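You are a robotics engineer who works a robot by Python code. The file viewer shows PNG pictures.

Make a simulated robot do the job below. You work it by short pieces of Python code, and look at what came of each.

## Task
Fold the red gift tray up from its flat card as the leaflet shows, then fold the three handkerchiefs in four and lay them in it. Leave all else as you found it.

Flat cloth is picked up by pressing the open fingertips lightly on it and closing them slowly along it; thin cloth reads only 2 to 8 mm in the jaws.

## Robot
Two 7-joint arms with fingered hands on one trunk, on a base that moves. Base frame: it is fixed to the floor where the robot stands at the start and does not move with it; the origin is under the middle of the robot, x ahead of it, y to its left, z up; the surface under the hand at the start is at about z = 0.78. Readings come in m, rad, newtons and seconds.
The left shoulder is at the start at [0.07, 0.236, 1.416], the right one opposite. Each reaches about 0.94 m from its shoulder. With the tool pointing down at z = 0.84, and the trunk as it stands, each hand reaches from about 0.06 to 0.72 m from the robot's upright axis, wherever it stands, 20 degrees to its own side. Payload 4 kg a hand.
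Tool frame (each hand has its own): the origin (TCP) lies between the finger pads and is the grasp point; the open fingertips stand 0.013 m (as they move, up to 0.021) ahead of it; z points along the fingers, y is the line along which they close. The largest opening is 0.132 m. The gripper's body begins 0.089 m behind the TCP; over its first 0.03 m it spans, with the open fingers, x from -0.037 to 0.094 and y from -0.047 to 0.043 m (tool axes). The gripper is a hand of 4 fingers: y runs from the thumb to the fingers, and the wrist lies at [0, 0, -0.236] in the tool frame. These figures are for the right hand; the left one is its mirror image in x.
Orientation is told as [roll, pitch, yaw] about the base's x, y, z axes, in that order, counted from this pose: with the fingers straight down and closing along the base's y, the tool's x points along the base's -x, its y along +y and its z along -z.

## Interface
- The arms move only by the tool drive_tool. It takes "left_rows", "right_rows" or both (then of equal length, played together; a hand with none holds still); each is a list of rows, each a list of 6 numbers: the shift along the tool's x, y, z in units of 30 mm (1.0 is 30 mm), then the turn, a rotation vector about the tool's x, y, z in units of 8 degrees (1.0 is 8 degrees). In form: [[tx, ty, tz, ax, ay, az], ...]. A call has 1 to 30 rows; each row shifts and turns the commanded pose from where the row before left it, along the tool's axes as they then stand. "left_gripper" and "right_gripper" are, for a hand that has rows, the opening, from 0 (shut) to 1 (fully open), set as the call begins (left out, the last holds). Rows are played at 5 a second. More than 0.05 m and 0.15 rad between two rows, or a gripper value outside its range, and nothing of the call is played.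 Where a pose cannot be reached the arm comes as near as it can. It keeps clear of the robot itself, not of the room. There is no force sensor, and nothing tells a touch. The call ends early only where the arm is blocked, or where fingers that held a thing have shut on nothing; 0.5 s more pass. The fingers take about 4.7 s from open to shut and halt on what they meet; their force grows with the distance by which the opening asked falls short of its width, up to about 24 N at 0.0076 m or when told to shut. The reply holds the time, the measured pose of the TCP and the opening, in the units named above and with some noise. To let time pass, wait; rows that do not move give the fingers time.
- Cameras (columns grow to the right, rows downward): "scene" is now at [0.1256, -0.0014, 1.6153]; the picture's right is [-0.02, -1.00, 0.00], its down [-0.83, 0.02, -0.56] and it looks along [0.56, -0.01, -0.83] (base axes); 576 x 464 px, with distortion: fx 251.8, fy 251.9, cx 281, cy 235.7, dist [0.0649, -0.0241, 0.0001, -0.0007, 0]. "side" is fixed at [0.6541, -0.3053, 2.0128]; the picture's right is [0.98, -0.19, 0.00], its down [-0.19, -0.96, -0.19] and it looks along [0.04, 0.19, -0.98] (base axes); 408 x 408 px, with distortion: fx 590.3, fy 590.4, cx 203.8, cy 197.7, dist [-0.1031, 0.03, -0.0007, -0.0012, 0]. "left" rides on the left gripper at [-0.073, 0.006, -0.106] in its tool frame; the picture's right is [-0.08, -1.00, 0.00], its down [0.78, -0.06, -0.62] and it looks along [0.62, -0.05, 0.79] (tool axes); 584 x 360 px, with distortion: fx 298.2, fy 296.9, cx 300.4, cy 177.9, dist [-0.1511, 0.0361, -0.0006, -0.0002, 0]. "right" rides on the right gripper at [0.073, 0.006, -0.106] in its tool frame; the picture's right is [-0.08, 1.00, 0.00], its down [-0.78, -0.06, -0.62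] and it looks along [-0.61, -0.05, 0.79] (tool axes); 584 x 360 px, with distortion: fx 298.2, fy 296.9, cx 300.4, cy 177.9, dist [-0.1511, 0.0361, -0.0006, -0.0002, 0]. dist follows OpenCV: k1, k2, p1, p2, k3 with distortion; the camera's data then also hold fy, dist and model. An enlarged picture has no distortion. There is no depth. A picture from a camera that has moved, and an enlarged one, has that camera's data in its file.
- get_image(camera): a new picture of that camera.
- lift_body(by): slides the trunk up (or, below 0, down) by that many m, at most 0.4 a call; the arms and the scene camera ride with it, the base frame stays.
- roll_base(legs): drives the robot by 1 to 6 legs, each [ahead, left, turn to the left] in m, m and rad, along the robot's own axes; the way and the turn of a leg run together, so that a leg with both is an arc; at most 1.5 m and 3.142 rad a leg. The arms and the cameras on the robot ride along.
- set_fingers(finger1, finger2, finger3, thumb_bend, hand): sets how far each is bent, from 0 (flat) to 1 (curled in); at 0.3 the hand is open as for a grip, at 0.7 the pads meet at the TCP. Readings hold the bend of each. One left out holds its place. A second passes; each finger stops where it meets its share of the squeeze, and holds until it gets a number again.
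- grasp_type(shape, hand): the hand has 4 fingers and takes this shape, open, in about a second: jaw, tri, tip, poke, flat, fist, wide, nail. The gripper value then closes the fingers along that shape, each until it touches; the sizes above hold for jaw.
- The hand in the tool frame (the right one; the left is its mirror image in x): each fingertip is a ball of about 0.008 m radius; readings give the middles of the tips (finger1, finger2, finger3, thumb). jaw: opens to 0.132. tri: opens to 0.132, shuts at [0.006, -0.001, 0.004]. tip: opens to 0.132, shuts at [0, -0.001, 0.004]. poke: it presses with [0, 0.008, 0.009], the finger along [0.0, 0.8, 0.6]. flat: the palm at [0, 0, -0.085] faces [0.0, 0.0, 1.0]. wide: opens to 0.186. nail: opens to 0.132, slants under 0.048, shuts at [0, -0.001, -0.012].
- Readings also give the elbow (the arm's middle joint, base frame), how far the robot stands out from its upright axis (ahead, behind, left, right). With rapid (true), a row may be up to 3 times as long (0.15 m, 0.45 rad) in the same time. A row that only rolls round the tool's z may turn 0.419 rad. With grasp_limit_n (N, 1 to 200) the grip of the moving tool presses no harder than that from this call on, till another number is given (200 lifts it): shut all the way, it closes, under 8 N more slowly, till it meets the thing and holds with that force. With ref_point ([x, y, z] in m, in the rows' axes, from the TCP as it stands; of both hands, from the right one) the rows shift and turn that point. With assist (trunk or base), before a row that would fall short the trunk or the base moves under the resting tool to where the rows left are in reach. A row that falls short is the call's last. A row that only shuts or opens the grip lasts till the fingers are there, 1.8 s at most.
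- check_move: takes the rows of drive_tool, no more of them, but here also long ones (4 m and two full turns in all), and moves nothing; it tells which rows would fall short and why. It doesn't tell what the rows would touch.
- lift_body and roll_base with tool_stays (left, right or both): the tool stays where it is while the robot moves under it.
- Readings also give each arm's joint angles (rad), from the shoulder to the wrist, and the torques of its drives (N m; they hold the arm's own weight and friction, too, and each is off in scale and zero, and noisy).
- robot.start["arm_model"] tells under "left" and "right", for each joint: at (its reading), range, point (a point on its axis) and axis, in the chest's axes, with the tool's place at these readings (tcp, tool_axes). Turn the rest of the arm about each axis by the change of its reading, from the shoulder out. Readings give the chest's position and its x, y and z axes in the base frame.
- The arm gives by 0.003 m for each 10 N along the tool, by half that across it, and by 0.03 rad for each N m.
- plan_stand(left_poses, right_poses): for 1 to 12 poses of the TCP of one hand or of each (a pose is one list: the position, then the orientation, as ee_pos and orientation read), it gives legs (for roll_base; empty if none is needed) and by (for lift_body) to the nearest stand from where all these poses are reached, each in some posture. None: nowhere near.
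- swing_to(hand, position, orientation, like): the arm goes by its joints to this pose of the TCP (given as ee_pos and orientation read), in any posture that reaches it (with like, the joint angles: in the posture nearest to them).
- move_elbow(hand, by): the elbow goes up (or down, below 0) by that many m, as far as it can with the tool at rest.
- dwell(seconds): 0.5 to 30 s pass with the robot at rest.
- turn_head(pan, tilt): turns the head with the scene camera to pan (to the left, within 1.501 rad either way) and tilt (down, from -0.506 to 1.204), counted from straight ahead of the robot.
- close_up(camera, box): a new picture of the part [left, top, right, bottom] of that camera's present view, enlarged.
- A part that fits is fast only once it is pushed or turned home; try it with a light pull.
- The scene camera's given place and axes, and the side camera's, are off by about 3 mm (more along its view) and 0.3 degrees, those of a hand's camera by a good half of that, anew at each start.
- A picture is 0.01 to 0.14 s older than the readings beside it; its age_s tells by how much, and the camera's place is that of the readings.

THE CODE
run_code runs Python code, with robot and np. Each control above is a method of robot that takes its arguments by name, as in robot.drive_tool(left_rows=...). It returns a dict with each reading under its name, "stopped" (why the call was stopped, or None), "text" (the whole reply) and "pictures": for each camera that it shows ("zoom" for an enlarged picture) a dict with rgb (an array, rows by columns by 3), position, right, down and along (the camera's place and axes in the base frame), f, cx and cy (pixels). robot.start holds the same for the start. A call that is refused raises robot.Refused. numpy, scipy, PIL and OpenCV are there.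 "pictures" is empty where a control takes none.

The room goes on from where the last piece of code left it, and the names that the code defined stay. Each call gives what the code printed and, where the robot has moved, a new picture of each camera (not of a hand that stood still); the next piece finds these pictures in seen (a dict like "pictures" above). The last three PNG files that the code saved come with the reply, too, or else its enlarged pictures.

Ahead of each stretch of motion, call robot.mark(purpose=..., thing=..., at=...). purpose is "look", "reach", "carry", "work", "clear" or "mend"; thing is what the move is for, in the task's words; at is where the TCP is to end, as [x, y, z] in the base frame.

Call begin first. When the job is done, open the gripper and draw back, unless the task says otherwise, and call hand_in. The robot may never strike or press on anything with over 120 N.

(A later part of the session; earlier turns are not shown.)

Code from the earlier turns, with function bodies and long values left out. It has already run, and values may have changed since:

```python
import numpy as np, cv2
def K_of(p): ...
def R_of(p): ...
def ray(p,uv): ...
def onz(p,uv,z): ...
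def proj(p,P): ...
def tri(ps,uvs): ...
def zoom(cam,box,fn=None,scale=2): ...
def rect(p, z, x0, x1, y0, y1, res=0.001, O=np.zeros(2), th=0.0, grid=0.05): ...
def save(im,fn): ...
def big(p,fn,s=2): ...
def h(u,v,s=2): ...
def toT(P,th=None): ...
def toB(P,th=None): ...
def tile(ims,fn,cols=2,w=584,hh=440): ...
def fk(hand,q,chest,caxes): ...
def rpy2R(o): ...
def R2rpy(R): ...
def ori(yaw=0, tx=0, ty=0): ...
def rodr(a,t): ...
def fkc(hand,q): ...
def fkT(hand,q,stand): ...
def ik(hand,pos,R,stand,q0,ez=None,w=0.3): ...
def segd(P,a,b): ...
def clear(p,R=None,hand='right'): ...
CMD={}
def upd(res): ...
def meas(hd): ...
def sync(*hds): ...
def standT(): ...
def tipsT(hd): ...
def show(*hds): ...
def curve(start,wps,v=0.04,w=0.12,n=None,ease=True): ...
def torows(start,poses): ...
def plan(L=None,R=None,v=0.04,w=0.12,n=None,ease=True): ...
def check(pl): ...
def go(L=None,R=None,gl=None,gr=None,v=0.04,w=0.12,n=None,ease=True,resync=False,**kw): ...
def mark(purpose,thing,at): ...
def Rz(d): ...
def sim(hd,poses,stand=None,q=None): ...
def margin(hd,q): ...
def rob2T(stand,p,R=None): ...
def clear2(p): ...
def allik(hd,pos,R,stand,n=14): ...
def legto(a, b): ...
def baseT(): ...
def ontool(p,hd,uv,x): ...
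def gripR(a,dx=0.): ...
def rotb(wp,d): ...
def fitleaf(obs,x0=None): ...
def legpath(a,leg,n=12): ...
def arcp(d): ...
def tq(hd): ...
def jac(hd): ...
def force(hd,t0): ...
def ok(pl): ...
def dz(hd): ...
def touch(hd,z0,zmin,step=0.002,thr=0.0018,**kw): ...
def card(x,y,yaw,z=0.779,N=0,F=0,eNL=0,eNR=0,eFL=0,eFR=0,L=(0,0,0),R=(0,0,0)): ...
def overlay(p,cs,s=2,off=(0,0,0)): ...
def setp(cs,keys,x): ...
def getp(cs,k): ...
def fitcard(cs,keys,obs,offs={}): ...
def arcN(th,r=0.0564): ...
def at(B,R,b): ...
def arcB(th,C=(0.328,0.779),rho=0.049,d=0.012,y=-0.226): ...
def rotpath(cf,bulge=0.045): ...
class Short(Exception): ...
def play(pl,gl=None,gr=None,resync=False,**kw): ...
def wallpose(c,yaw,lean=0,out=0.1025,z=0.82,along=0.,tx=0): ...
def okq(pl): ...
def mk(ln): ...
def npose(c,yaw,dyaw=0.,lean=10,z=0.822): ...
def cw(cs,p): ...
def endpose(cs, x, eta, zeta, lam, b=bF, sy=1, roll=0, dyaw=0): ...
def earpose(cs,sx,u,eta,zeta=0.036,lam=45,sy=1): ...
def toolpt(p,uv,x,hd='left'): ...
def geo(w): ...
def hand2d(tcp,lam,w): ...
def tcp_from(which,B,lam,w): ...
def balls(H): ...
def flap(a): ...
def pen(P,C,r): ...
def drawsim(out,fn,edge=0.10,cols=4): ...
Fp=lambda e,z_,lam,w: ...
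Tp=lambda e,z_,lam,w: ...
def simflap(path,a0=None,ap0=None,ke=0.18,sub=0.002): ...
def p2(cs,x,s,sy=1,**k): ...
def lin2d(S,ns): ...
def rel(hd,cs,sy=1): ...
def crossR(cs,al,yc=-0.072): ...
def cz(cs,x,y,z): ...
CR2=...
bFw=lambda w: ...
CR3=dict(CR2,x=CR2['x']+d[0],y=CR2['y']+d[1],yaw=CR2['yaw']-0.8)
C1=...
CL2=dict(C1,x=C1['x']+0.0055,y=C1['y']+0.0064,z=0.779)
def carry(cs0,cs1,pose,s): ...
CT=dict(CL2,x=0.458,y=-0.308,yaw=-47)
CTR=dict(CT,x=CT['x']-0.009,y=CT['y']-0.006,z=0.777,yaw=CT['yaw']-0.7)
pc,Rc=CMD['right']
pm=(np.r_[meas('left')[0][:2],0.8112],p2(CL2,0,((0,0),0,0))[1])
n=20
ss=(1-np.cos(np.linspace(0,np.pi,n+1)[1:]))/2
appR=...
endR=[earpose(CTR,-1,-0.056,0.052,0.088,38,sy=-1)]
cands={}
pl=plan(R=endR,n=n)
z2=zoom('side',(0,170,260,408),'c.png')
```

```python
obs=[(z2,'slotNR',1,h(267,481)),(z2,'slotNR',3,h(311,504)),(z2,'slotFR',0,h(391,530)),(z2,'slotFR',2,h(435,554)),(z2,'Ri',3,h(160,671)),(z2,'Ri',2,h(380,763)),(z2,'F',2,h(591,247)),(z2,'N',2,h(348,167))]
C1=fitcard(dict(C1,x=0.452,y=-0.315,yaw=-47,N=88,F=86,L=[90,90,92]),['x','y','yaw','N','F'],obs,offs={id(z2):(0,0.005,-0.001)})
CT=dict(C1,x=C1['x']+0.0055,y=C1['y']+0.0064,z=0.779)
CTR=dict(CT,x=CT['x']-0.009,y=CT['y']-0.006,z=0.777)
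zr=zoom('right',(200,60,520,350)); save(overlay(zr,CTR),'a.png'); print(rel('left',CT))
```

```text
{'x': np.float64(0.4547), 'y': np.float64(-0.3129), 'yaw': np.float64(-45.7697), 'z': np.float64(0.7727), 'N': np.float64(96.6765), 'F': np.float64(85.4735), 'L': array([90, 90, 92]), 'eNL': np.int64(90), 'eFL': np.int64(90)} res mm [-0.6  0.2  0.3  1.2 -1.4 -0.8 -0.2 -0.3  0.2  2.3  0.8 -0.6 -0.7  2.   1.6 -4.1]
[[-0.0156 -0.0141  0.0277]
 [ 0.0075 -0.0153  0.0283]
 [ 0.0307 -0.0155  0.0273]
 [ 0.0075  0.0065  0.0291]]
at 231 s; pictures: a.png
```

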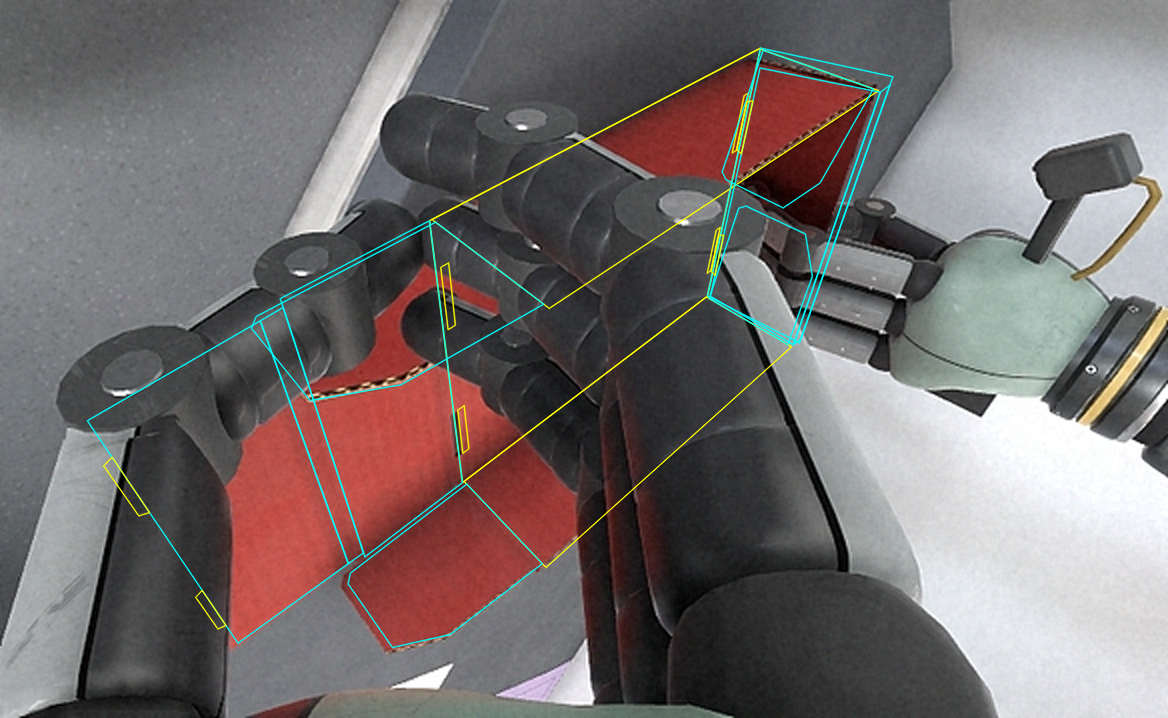

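```python
obs=[(z2,'slotNR',1,h(267,481)),(z2,'slotNR',3,h(311,504)),(z2,'slotFR',0,h(391,530)),(z2,'slotFR',2,h(435,554)),(z2,'Ri',3,h(160,671)),(z2,'Ri',2,h(380,763)),(z2,'F',2,h(591,247)),(z2,'eNR',3,h(170,594)),(z2,'eFR',3,h(422,693))]
C1=fitcard(dict(C1,N=88),['x','y','yaw','N','F'],obs,offs={id(z2):(0,0.005,-0.001)})
CT=dict(C1,x=C1['x']+0.0055,y=C1['y']+0.0064,z=0.779)
obs=[(zr,'eFR',3,h(388,651)),(zr,'eFR',2,h(343,582)),(zr,'eNR',3,h(306,398)),(zr,'N',2,h(877,91)),(zr,'N',1,h(757,57)),(zr,'Ri',2,h(231,648)),(zr,'slotFR',2,h(456,456))]
CTR=fitcard(dict(CT,x=CT['x']-0.009,y=CT['y']-0.006,z=0.777),['x','y','z'],obs)
save(overlay(zr,CTR),'a.png'); print(rel('left',CT))
```

```text
{'x': np.float64(0.4555), 'y': np.float64(-0.3127), 'yaw': np.float64(-45.9003), 'z': np.float64(0.7727), 'N': np.float64(92.9643), 'F': np.float64(85.3354), 'L': array([90, 90, 92]), 'eNL': np.int64(90), 'eFL': np.int64(90)} res mm [-0.1 -0.5  0.8  0.5 -1.  -1.3  0.2 -0.8  0.4  1.4  0.9 -1.2  0.2  1.8 -0.1  0.1 -1.3  0.1]
{'x': np.float64(0.4518), 'y': np.float64(-0.3158), 'yaw': np.float64(-45.9003), 'z': np.float64(0.776), 'N': np.float64(92.9643), 'F': np.float64(85.3354), 'L': array([90, 90, 92]), 'eNL': np.int64(90), 'eFL': np.int64(90)} res mm [-0.1 -0.2  0.5  2.4 -0.8  0.7 -0.6 -1.  -1.6 -1.4  1.3 -0.9  1.4  0.3]
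[[-0.0162 -0.0149  0.0277]
 [ 0.0069 -0.016   0.0283]
 [ 0.0301 -0.0162  0.0273]
 [ 0.0068  0.0058  0.0291]]
at 231 s; pictures: a.png
```

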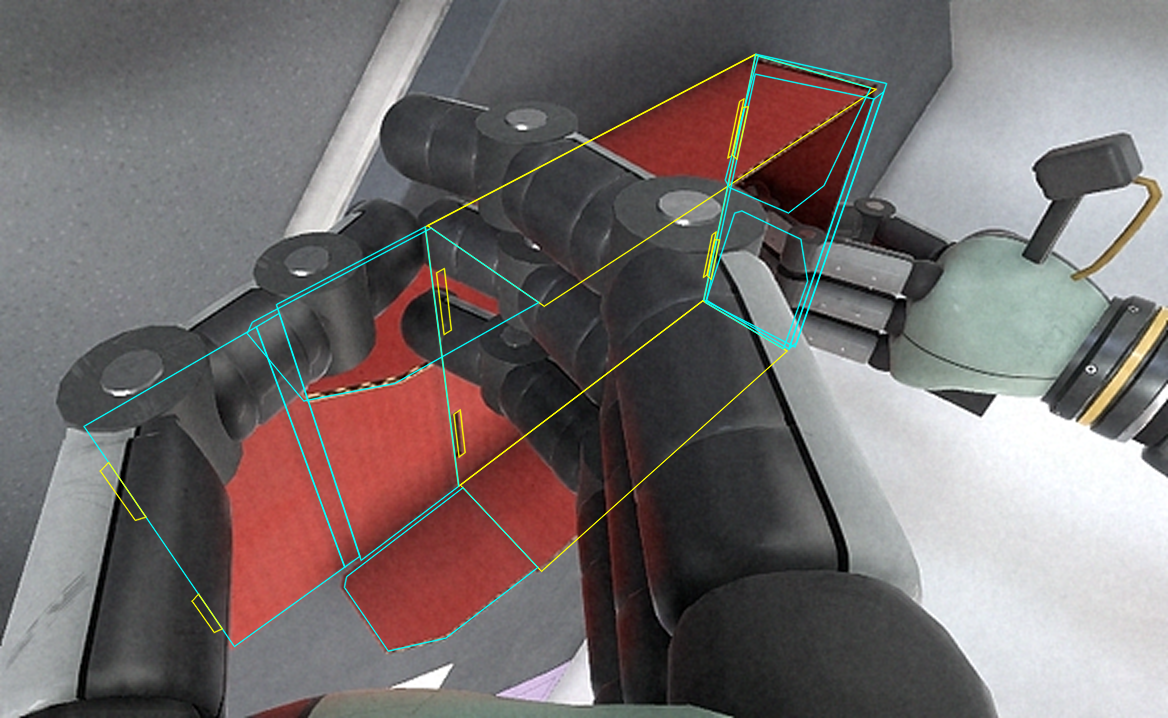

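```python
pL,RL=CMD['left']; eyT=Rz(CT['yaw'])@np.array([0,1.,0])
n=24
Ls=[]
for i in range(n):
    s=np.clip((i-3)/17,0,1); s=s*s*(3-2*s)
    dz_=-0.012*s-(0.0130*np.clip((i-19)/4,0,1))
    Ls.append((pL-eyT*0.04*s+[0,0,dz_],RL))
print(Ls[-1][0])
pl=plan(R=[earpose(CTR,-1,-0.052,0.05,sy=-1)],n=n); pl['left']=Ls
mark('reach','red gift tray ear',pl['right'][-1][0])
play(pl,gl=1.0)
show(); print(rel('left',CT))
zl=zoom('left',(200,0,420,330),'a.png'); z2=zoom('side',(95,185,200,265),'c.png')
```

```text
[ 0.513  -0.2641  0.7862]
t 236.0 stopped None stand [-0.007 -0.316  1.417 -0.001]
left T [ 0.5141 -0.2653  0.7917] d [ 1.1 -1.2  5.5] dR [-0.5  0.8 -0.4] z [-0.01 -0.01 -1.  ] y [-0.74 -0.68  0.02] w 0.1314 jaw
   q [ 1.12  0.1  -1.9   0.96 -1.02 -0.15  0.06] tq [10.05 -1.72  4.78  0.18  0.67 -0.26  0.01] elb [ 0.37 -0.07  1.26]
right T [ 0.2335 -0.3363  0.8099] d [ 0.6 -0.5  0. ] dR [ 0.1  0.2 -0.4] z [ 0.51  0.49 -0.71] y [0.51 0.49 0.71] w 0.0 jaw
   q [-0.44  0.6  -0.96  1.93  0.29 -0.41  0.07] tq [-1.7   1.86 -0.26  7.89  0.07  0.6   0.07] elb [-0.05 -0.73  1.14]
[[-0.0178 -0.1186  0.0088]
 [ 0.0058 -0.1204  0.009 ]
 [ 0.0282 -0.1216  0.0084]
 [ 0.0092  0.0305  0.0073]]
at 236 s; pictures: scene, right, left, side, a.png, c.png
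```

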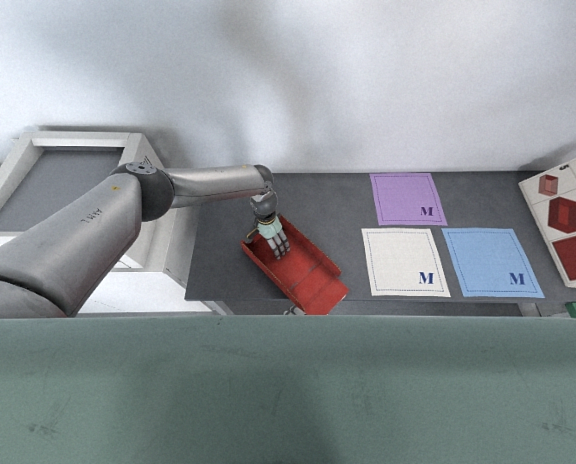

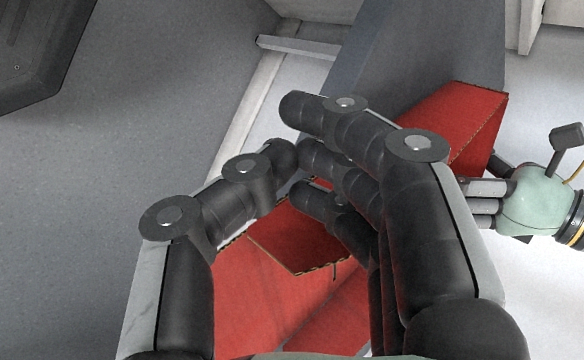

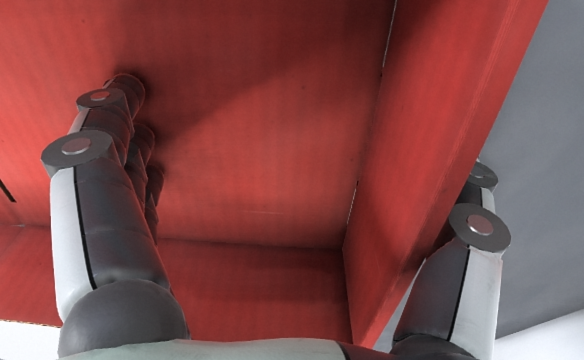

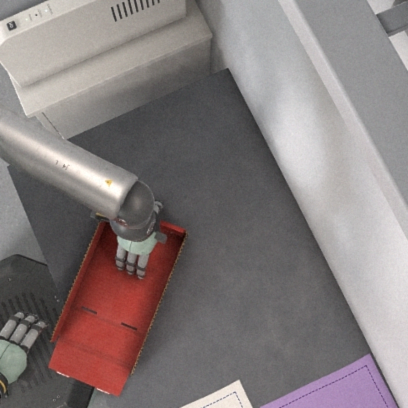

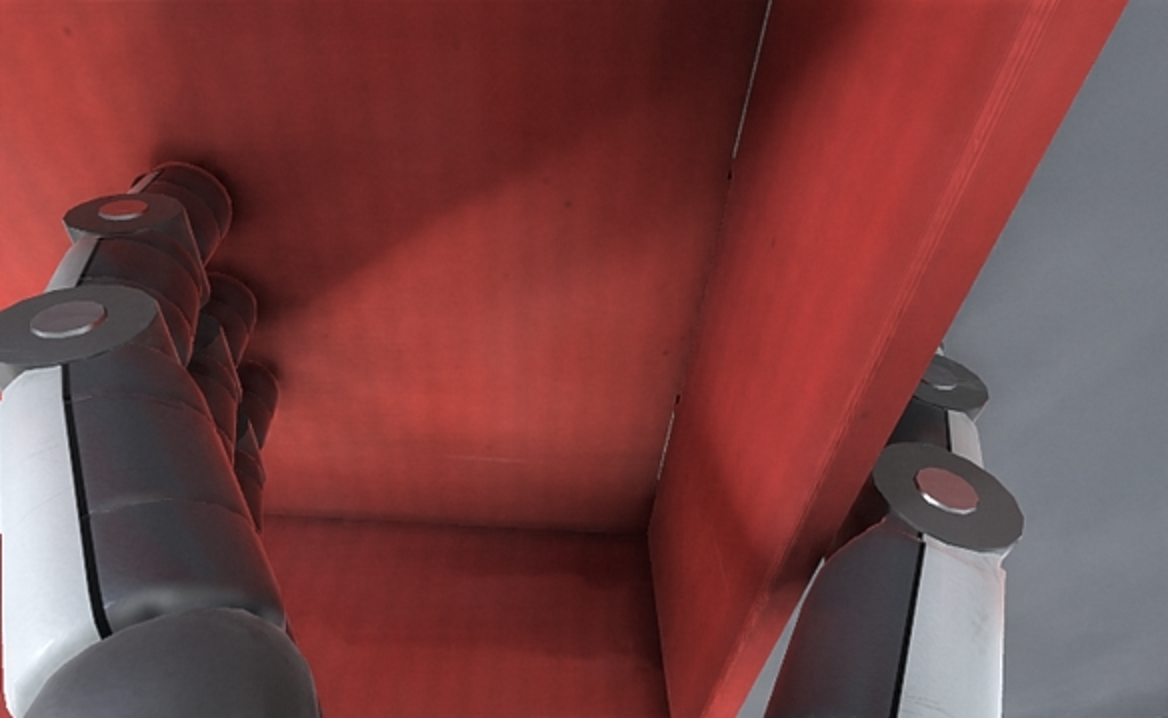

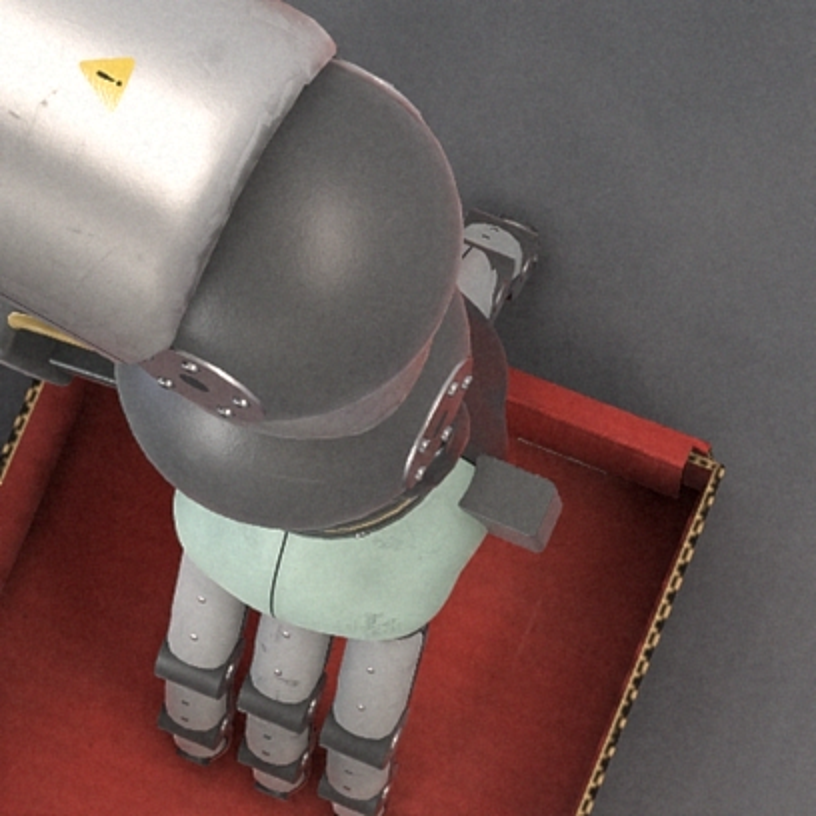

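```python
za=zoom('left',(350,0,420,90),'a.png'); zb=zoom('left',(320,165,385,250),'b.png')
```

```text
at 236 s; pictures: a.png, b.png
```

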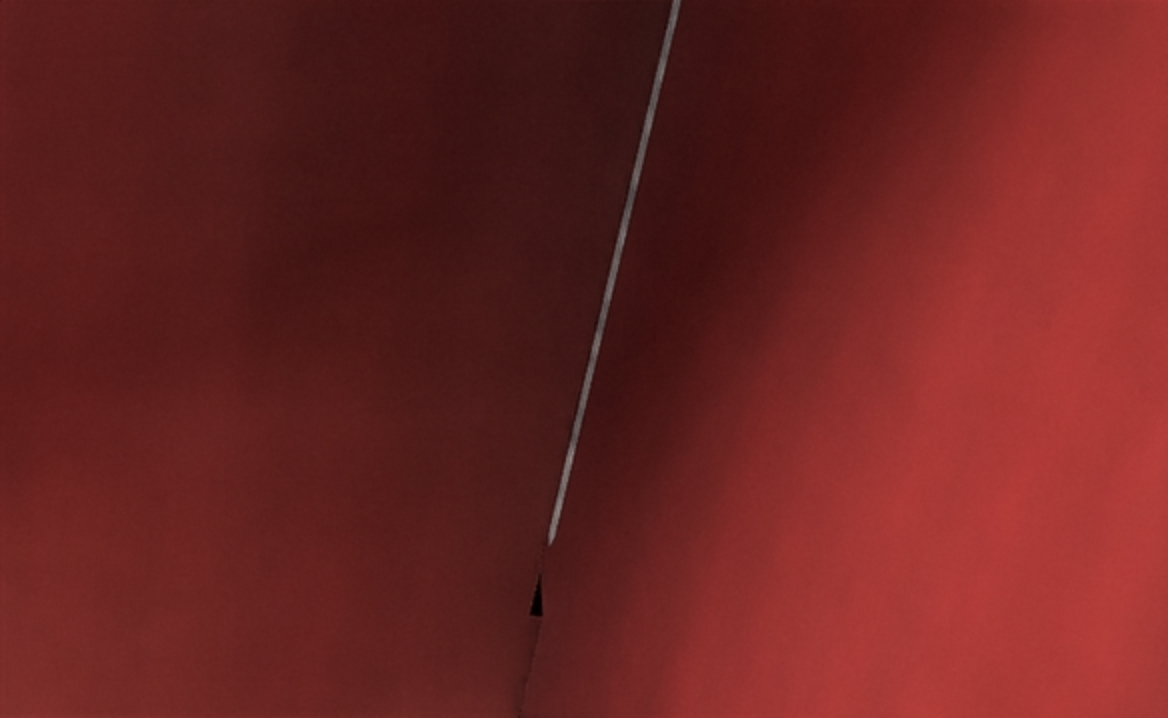

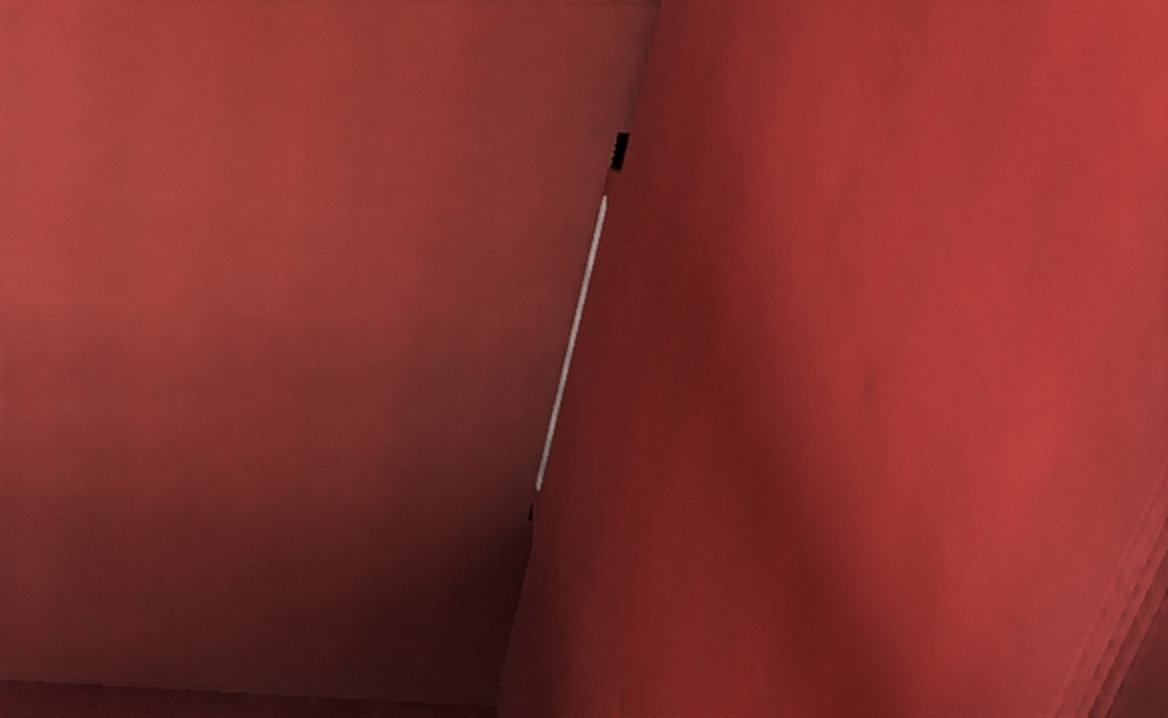

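```python
SW2=[(-0.018,0.05),(0.02,0.04),(0.046,0.018),(0.055,0.0),(0.056,-0.016),(0.055,-0.029)]
W=[earpose(CTR,-1,u,e,sy=-1) for u,e in SW2]
W2=[earpose(CTR,-1,u,e,sy=-1) for u,e in [(0.056,-0.012),(0.057,0.012)]]+[earpose(CTR,-1,0.07,0.045,0.045,sy=-1),endpose(CTR,0.035,0.065,0.08,45,sy=-1),endpose(CTR,0.10,0.065,0.088,45,sy=-1),endpose(CTR,0.138,0.055,0.07,45,sy=-1),earpose(CTR,1,-0.055,0.05,sy=-1)]
W3=[earpose(CTR,1,u,e,sy=-1) for u,e in SW2]
print(okq(plan(R=W+W2+W3,n=30)))
mark('work','red gift tray ear',W[-1][0])
go(R=W,v=0.016)
z2=zoom('side',(20,250,180,408),'c.png')
show('right')
```

```text
(True, '')
t 238.6 stopped None stand [-0.006 -0.317  1.416 -0.001]
right T [ 0.3653 -0.3591  0.8092] d [ 1.3 -1.4 -0.7] dR [0.1 0.1 0. ] z [ 0.51  0.49 -0.71] y [0.51 0.49 0.71] w 0.0 jaw
   q [-0.18  0.6  -0.83  1.82 -0.04 -0.48  0.33] tq [3.57 2.73 2.2  8.21 0.39 0.75 0.06] elb [ 0.03 -0.73  1.12]
at 239 s; pictures: scene, right, side, c.png
```

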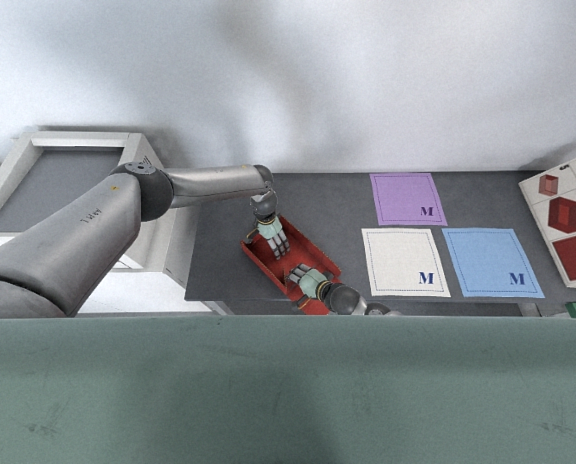

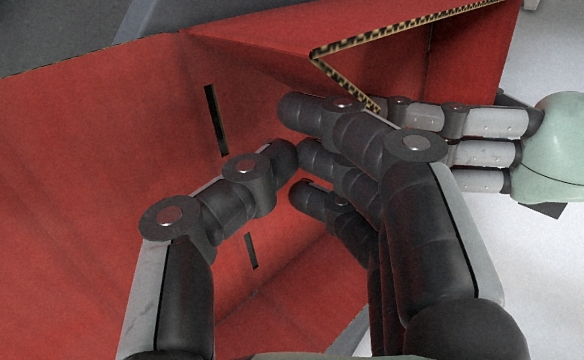

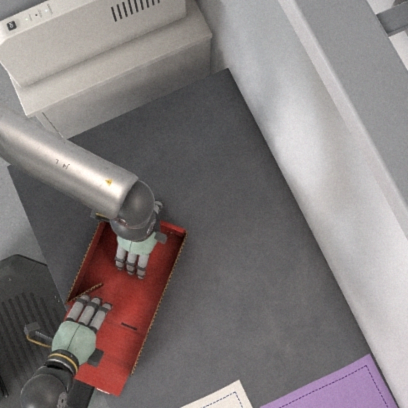

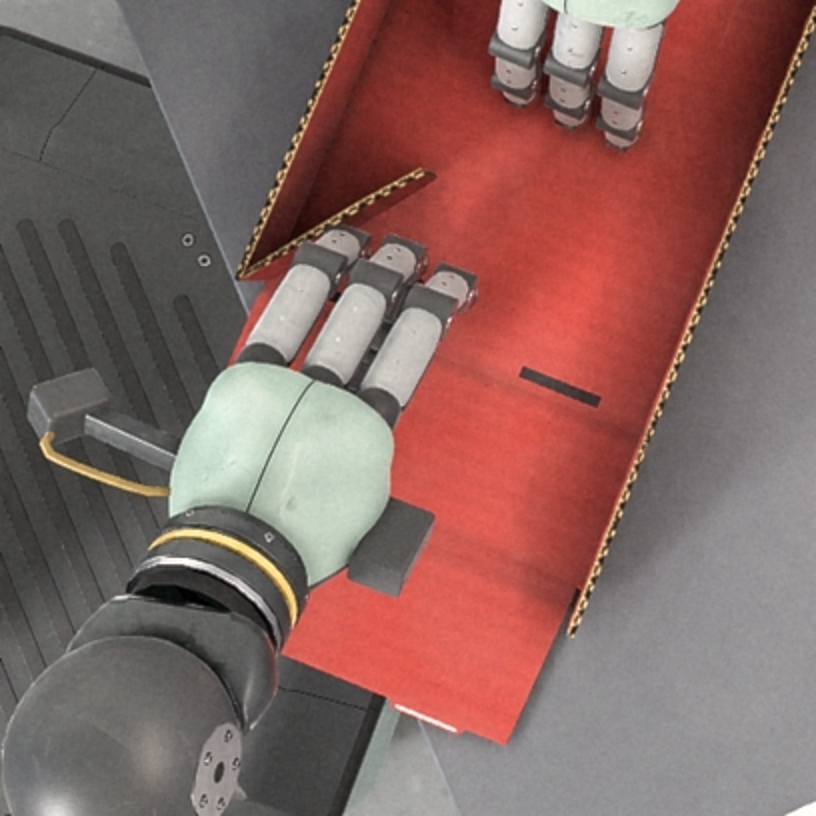

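```python
upd(robot.dwell(seconds=2.0))
mark('reach','red gift tray ear',W2[-1][0])
go(R=W2,v=0.026)
za=zoom('side',(20,250,180,408))
mark('work','red gift tray ear',W3[-1][0])
go(R=W3,v=0.016)
zb=zoom('side',(20,250,180,408))
tile([za['rgb'],zb['rgb']],'c.png',w=700,hh=700)
show()
```

```text
t 246.2 stopped None stand [-0.006 -0.317  1.416 -0.001]
left T [ 0.5144 -0.2662  0.7922] d [ 1.3 -2.1  6. ] dR [-0.5  0.9 -0.3] z [-0.02 -0.01 -1.  ] y [-0.73 -0.68  0.02] w 0.1317 jaw
   q [ 1.12  0.1  -1.9   0.97 -1.02 -0.15  0.07] tq [ 9.92 -0.96  4.24 -0.68  0.41 -0.29 -0.13] elb [ 0.37 -0.07  1.26]
right T [ 0.4077 -0.4032  0.8101] d [ 0.6 -1.   0.2] dR [ 0.1  0.2 -0.1] z [ 0.51  0.49 -0.71] y [0.51 0.49 0.71] w 0.0 jaw
   q [-0.1   0.67 -0.78  1.78 -0.17 -0.41  0.45] tq [ 5.92  4.94  3.71  6.8   0.77  0.67 -0.01] elb [ 0.06 -0.75  1.13]
at 246 s; pictures: scene, right, side, c.png
```

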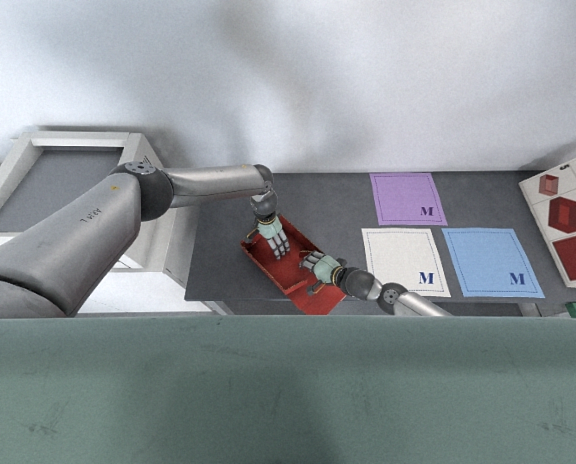

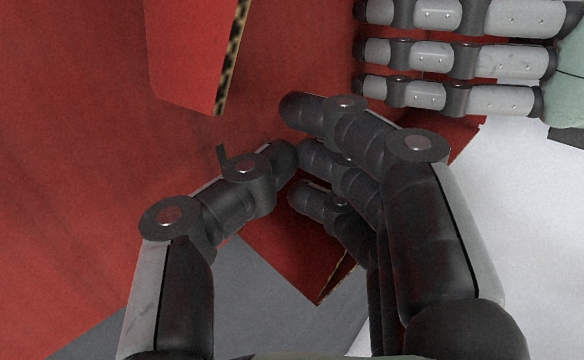

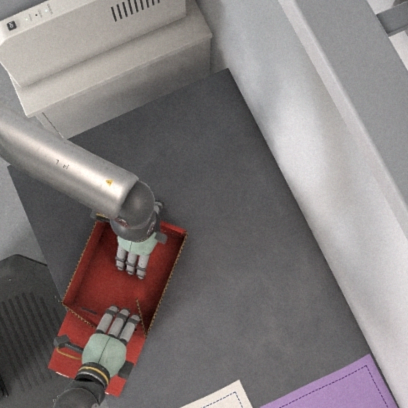

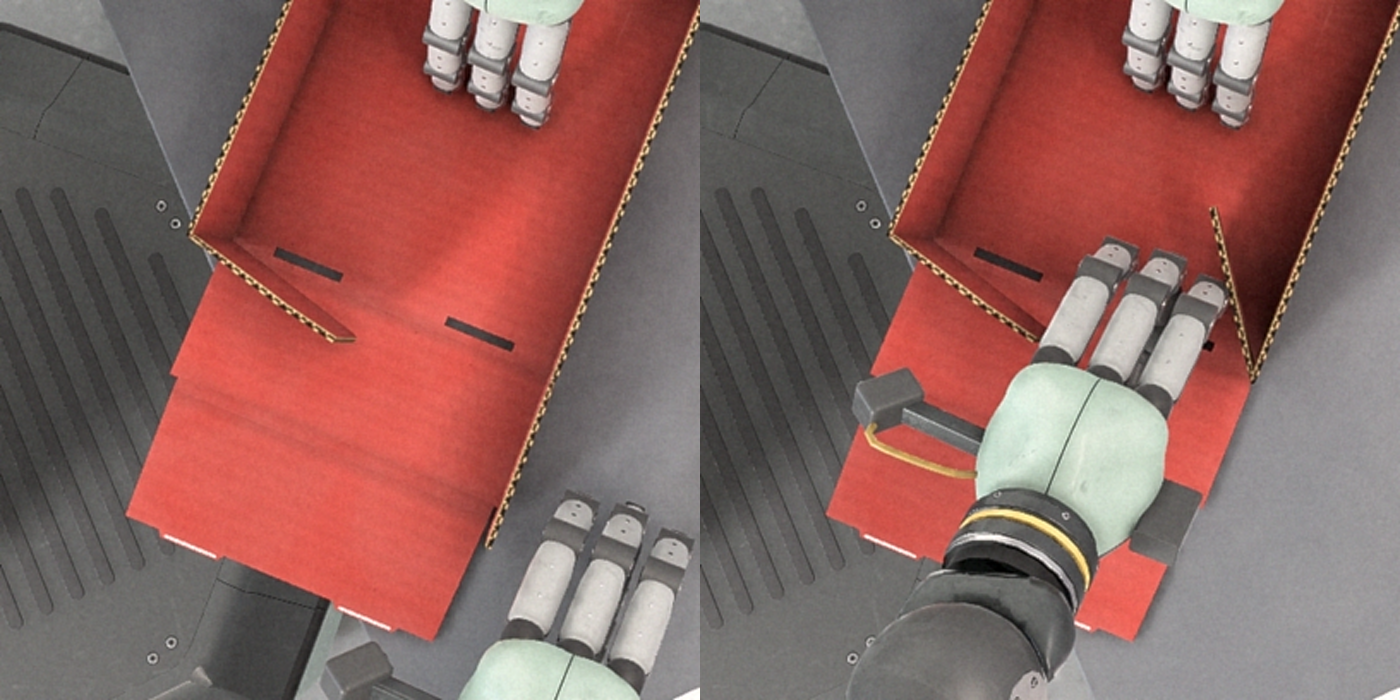

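```python
upd(robot.dwell(seconds=1.8))
W=[earpose(CTR,1,u,e,sy=-1) for u,e in [(0.055,-0.012),(0.054,0.012)]]+[endpose(CTR,0.026,0.05,0.04,46,sy=-1),endpose(CTR,-0.005,0.11,0.048,56,sy=-1),p2(CTR,-0.026,Fp(0.16,0.025,72,0),sy=-1),p2(CTR,-0.034,Fp(0.158,-0.025,80,0),sy=-1)]
Wl=[p2(CTR,x,s,sy=-1) for x,s in zip([-0.034,-0.032,-0.022,-0.01,-0.003,0],[Fp(0.118,-0.026,80,0.0),Fp(0.112,0.007,80,0.0),Fp(0.09,0.034,78,0.0),Fp(0.065,0.046,72,0.0),Fp(0.04,0.054,68,0.0),Tp(0.022,0.046,68,0.0)])]
print(okq(plan(R=W+Wl,n=30)))
mark('reach','red gift tray end wall',W[-1][0])
go(R=W,v=0.024)
show('right')
prr=robot.get_image(camera='right')['pictures']['right']; save(overlay(prr,dict(CTR,eNR=78,eFR=78)),'a.png')
z2=zoom('side',(20,250,180,408),'c.png')
```

```text
(True, '')
t 251.1 stopped None stand [-0.007 -0.317  1.416 -0.001]
right T [ 0.2302 -0.4842  0.7477] d [ 0.  -1.  -0.2] dR [-0.  -0.2  0. ] z [ 0.71  0.69 -0.17] y [0.12 0.12 0.99] w 0.0 jaw
   q [-0.4   0.55 -0.8   1.09  0.28  0.95  0.31] tq [-2.97  6.67  0.53  3.67  0.49  0.8   0.08] elb [-0.04 -0.71  1.12]
at 251 s; pictures: scene, right, side, a.png, c.png
```

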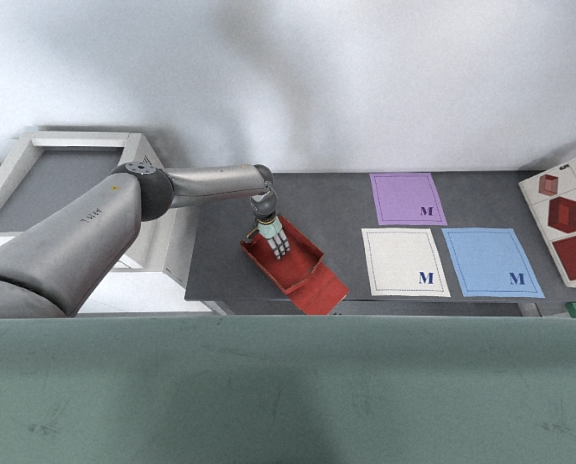

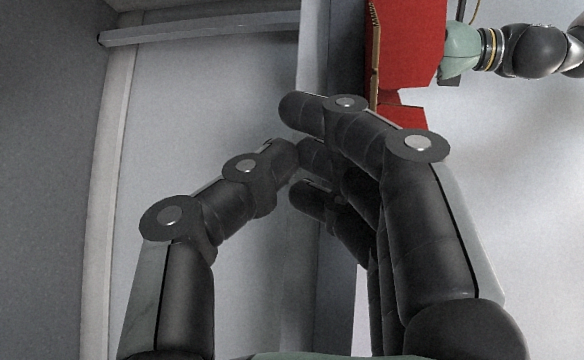

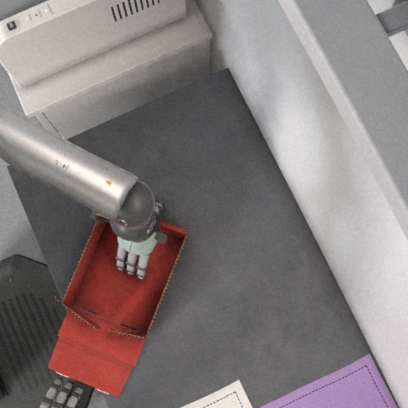

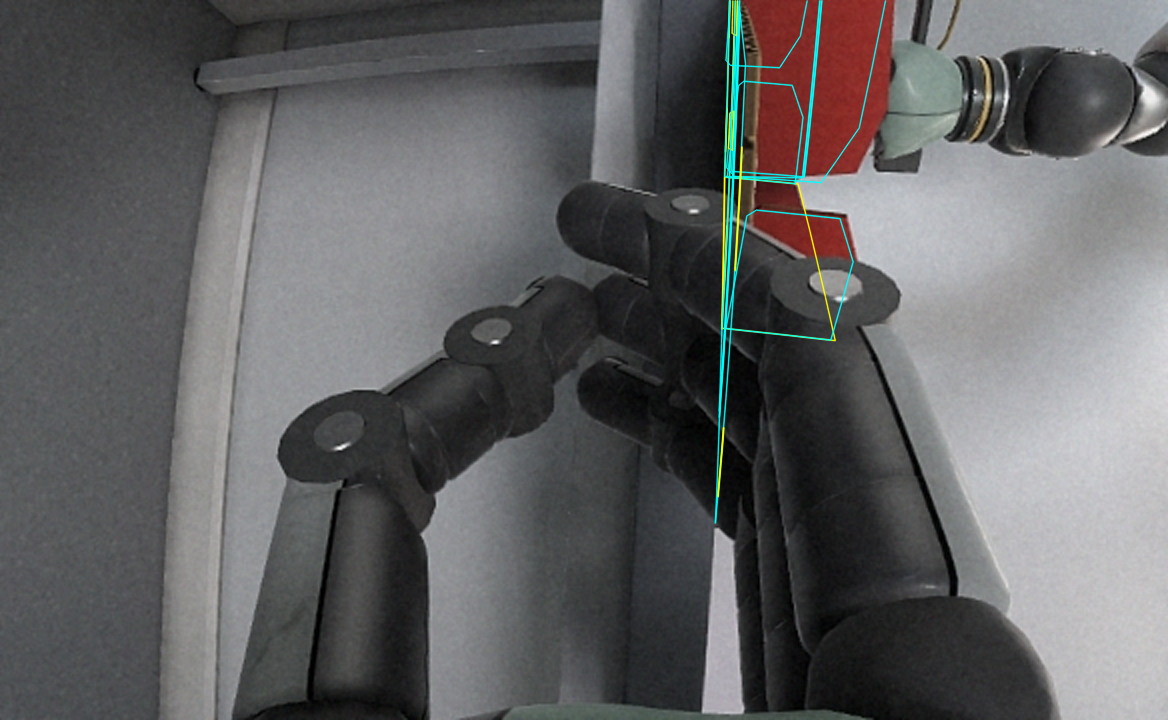

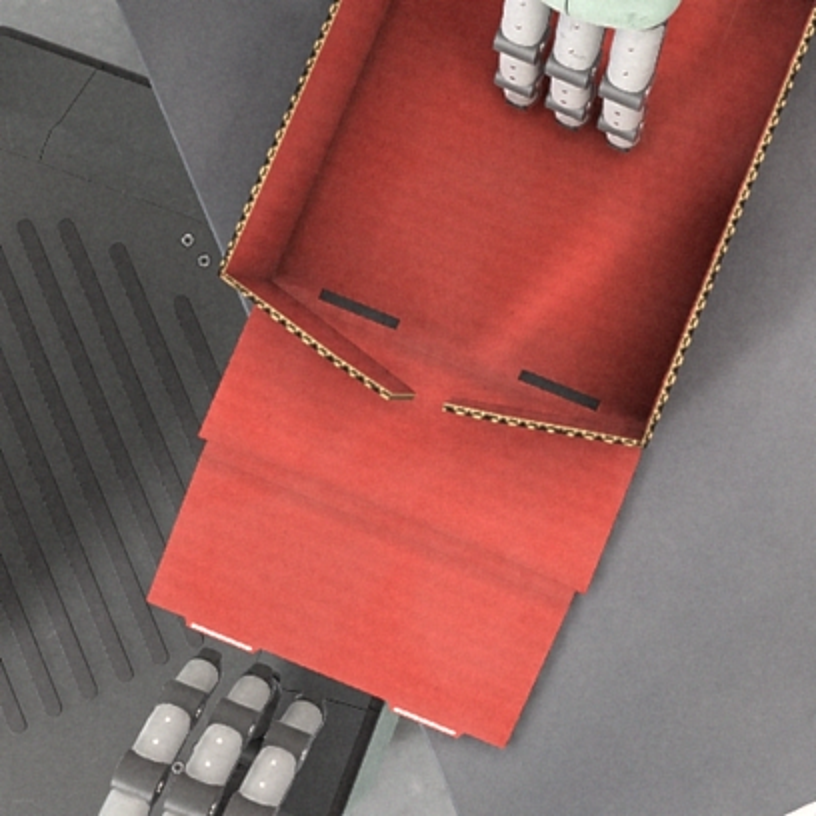

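```python
CTR['z']=0.7775
Wl=[p2(CTR,x,s,sy=-1) for x,s in zip([-0.034,-0.032,-0.022,-0.01,-0.003,0],[Fp(0.118,-0.026,80,0.0),Fp(0.112,0.007,80,0.0),Fp(0.09,0.033,78,0.0),Fp(0.065,0.044,72,0.0),Fp(0.04,0.053,68,0.0),Tp(0.023,0.046,68,0.0)])]
mark('work','red gift tray end wall',Wl[-1][0])
go(R=Wl,v=0.014)
S=[Tp(0.023,0.046,68,0.0),Tp(0.021,0.042,73,0.03),Tp(0.014,0.039,75,0.063),Fp(-0.024,0.107,62,0.063)]
pl={'right':[p2(CTR,0,s,sy=-1) for s in lin2d(S,[6,6,3])]}
mark('work','red gift tray inner wall',pl['right'][-1][0])
play(pl,gr=0.063/0.132)
show(); print(rel('right',CTR,-1))
z2=zoom('side',(40,260,170,390),'c.png'); z1=zoom('scene',(270,230,350,310),'b.png')
```

```text
t 258.2 stopped None stand [-0.006 -0.317  1.416 -0.001]
left T [ 0.5156 -0.2656  0.7921] d [ 2.5 -1.5  5.9] dR [-0.6  0.7 -0.2] z [-0.01 -0.01 -1.  ] y [-0.73 -0.68  0.02] w 0.1305 jaw
   q [ 1.12  0.1  -1.9   0.97 -1.02 -0.15  0.06] tq [ 8.98 -1.67  4.92  1.8   0.08  0.19 -0.26] elb [ 0.37 -0.07  1.26]
right T [ 0.373  -0.3949  0.8538] d [ 0.8 -2.   1.5] dR [ 0.1 -0.1 -0.3] z [ 0.64  0.61 -0.47] y [0.34 0.32 0.88] w 0.0635 jaw
   q [-0.26  0.74 -0.81  1.84  0.1  -0.06  0.34] tq [2.51 5.4  1.82 7.39 0.25 0.65 0.02] elb [ 0.01 -0.77  1.15]
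[[-0.0212 -0.0236  0.1093]
 [ 0.002  -0.024   0.1098]
 [ 0.0257 -0.0234  0.1101]
 [ 0.0021  0.015   0.0382]]
at 258 s; pictures: scene, right, side, c.png, b.png
```

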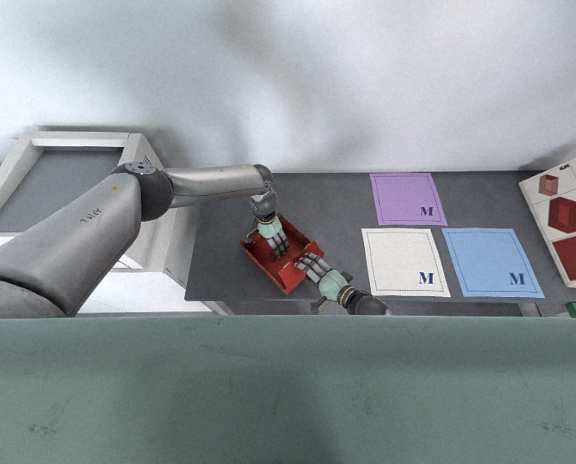

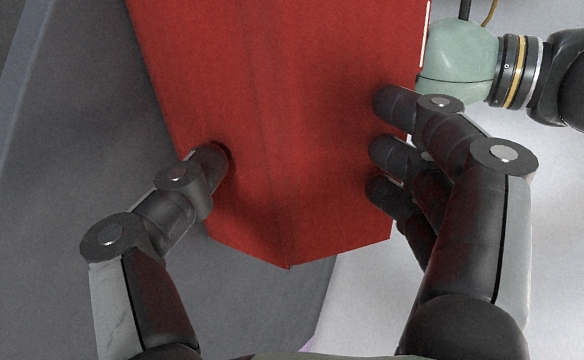

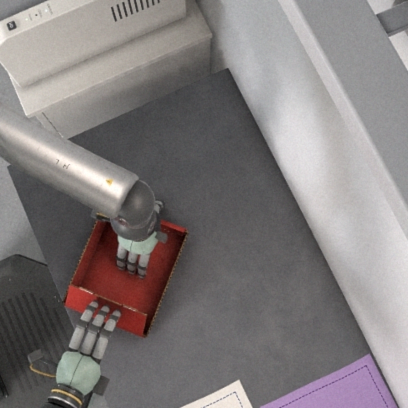

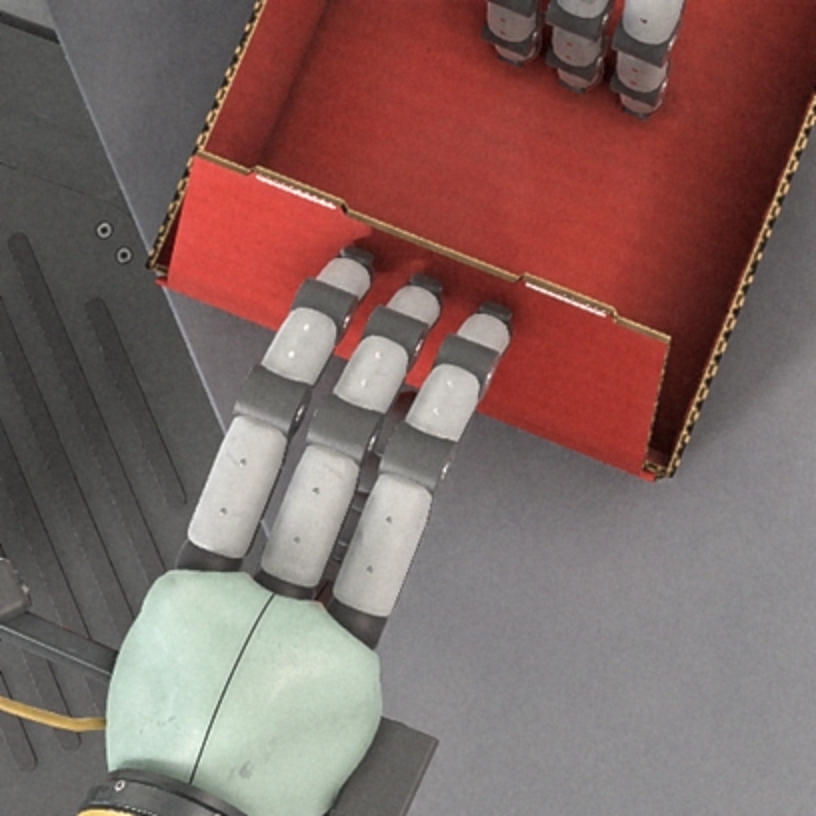

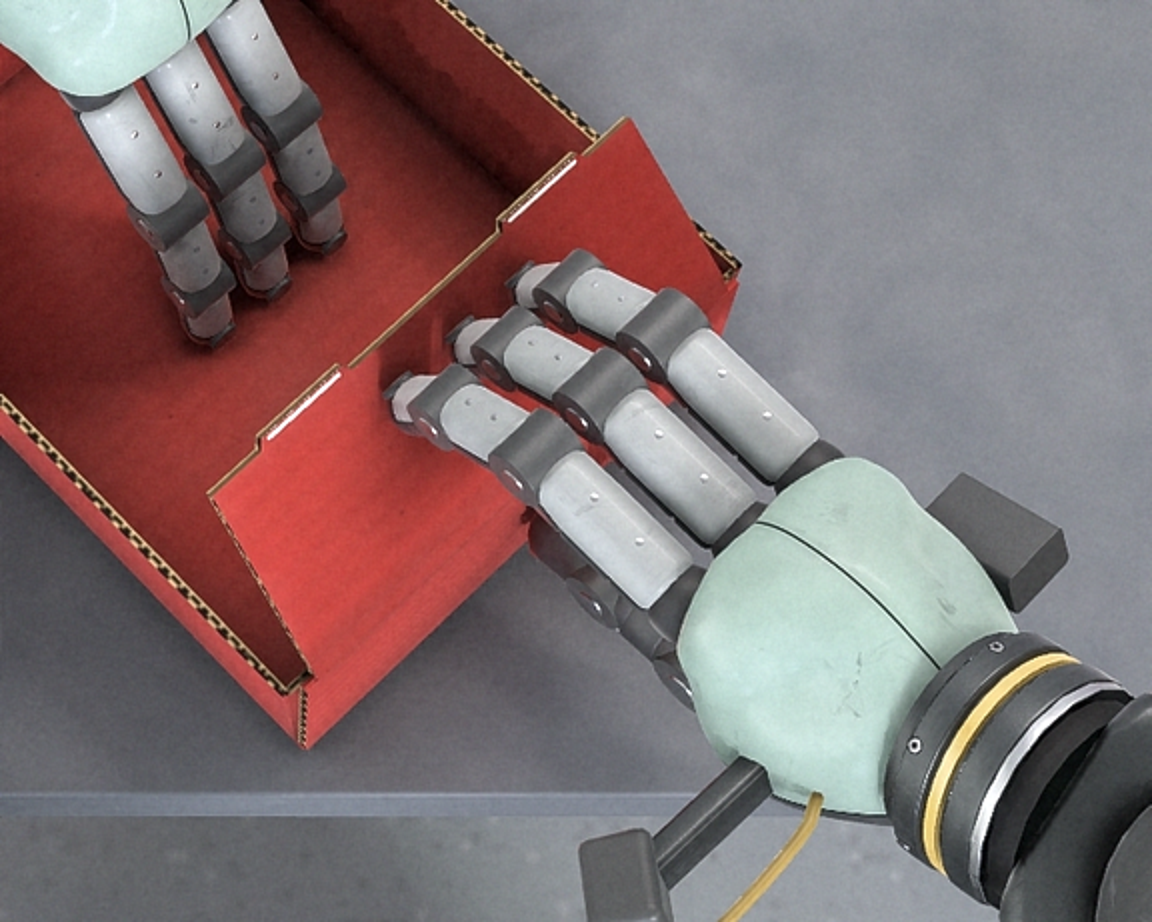

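```python
S=[Fp(-0.024,0.107,62,0.063),Fp(-0.030,0.101,53,0.052),Fp(-0.038,0.091,43,0.052),Fp(-0.045,0.075,31,0.052)]
pl={'right':[p2(CTR,0,s,sy=-1) for s in lin2d(S,[2,2,3])]}
play(pl,gr=0.052/0.132)
show('right'); print(rel('right',CTR,-1))
za=zoom('scene',(270,230,350,310))
dzz=(meas('right')[0]-CMD['right'][0])[2]
if dzz<0.005:
    S=[Fp(-0.045,0.075,31,0.052),Fp(-0.044,0.066,22,0.04),Fp(-0.0415,0.054,13,0.04)]
    pl={'right':[p2(CTR,0,s,sy=-1) for s in lin2d(S,[2,3])]}
    play(pl,gr=0.04/0.132)
    show(); print(rel('right',CTR,-1))
z2=zoom('side',(40,260,170,390),'c.png'); z1=zoom('scene',(270,230,350,310)); tile([za['rgb'],z1['rgb']],'b.png',w=700,hh=560)
```

```text
t 260.1 stopped None stand [-0.005 -0.316  1.417 -0.001]
right T [ 0.3825 -0.3855  0.841 ] d [ 1.3 -1.3  1.5] dR [ 0.2 -0.2 -0.1] z [ 0.37  0.36 -0.85] y [0.61 0.59 0.52] w 0.0525 jaw
   q [-0.02  0.65 -0.79  1.95 -0.43 -0.83  0.67] tq [5.82 3.7  3.2  6.61 0.4  0.14 0.03] elb [ 0.08 -0.74  1.13]
[[-0.0212 -0.046   0.0778]
 [ 0.0019 -0.0443  0.077 ]
 [ 0.0241 -0.0459  0.0777]
 [ 0.0016  0.0141  0.0409]]
t 261.6 stopped None stand [-0.005 -0.316  1.417 -0.001]
left T [ 0.5157 -0.2654  0.7924] d [ 2.7 -1.3  6.2] dR [-0.7  0.8 -0.2] z [-0.01 -0.01 -1.  ] y [-0.73 -0.68  0.02] w 0.1319 jaw
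   q [ 1.12  0.1  -1.9   0.97 -1.02 -0.15  0.07] tq [ 9.16 -2.24  3.57  1.39 -0.2   0.17 -0.11] elb [ 0.37 -0.07  1.26]
right T [ 0.3824 -0.3851  0.8326] d [ 1.  -1.1  2.3] dR [ 0.3 -0.1 -0. ] z [ 0.16  0.16 -0.97] y [0.7  0.68 0.23] w 0.0409 jaw
   q [ 0.14  0.38 -0.64  1.78 -1.21 -1.14  1.14] tq [ 8.5   1.49  3.07  5.12  0.18 -0.41  0.05] elb [ 0.13 -0.66  1.09]
[[-0.0218 -0.0443  0.0574]
 [ 0.0017 -0.0444  0.0565]
 [ 0.0249 -0.0433  0.0563]
 [ 0.0015  0.0117  0.0458]]
at 262 s; pictures: scene, right, side, c.png, b.png
```

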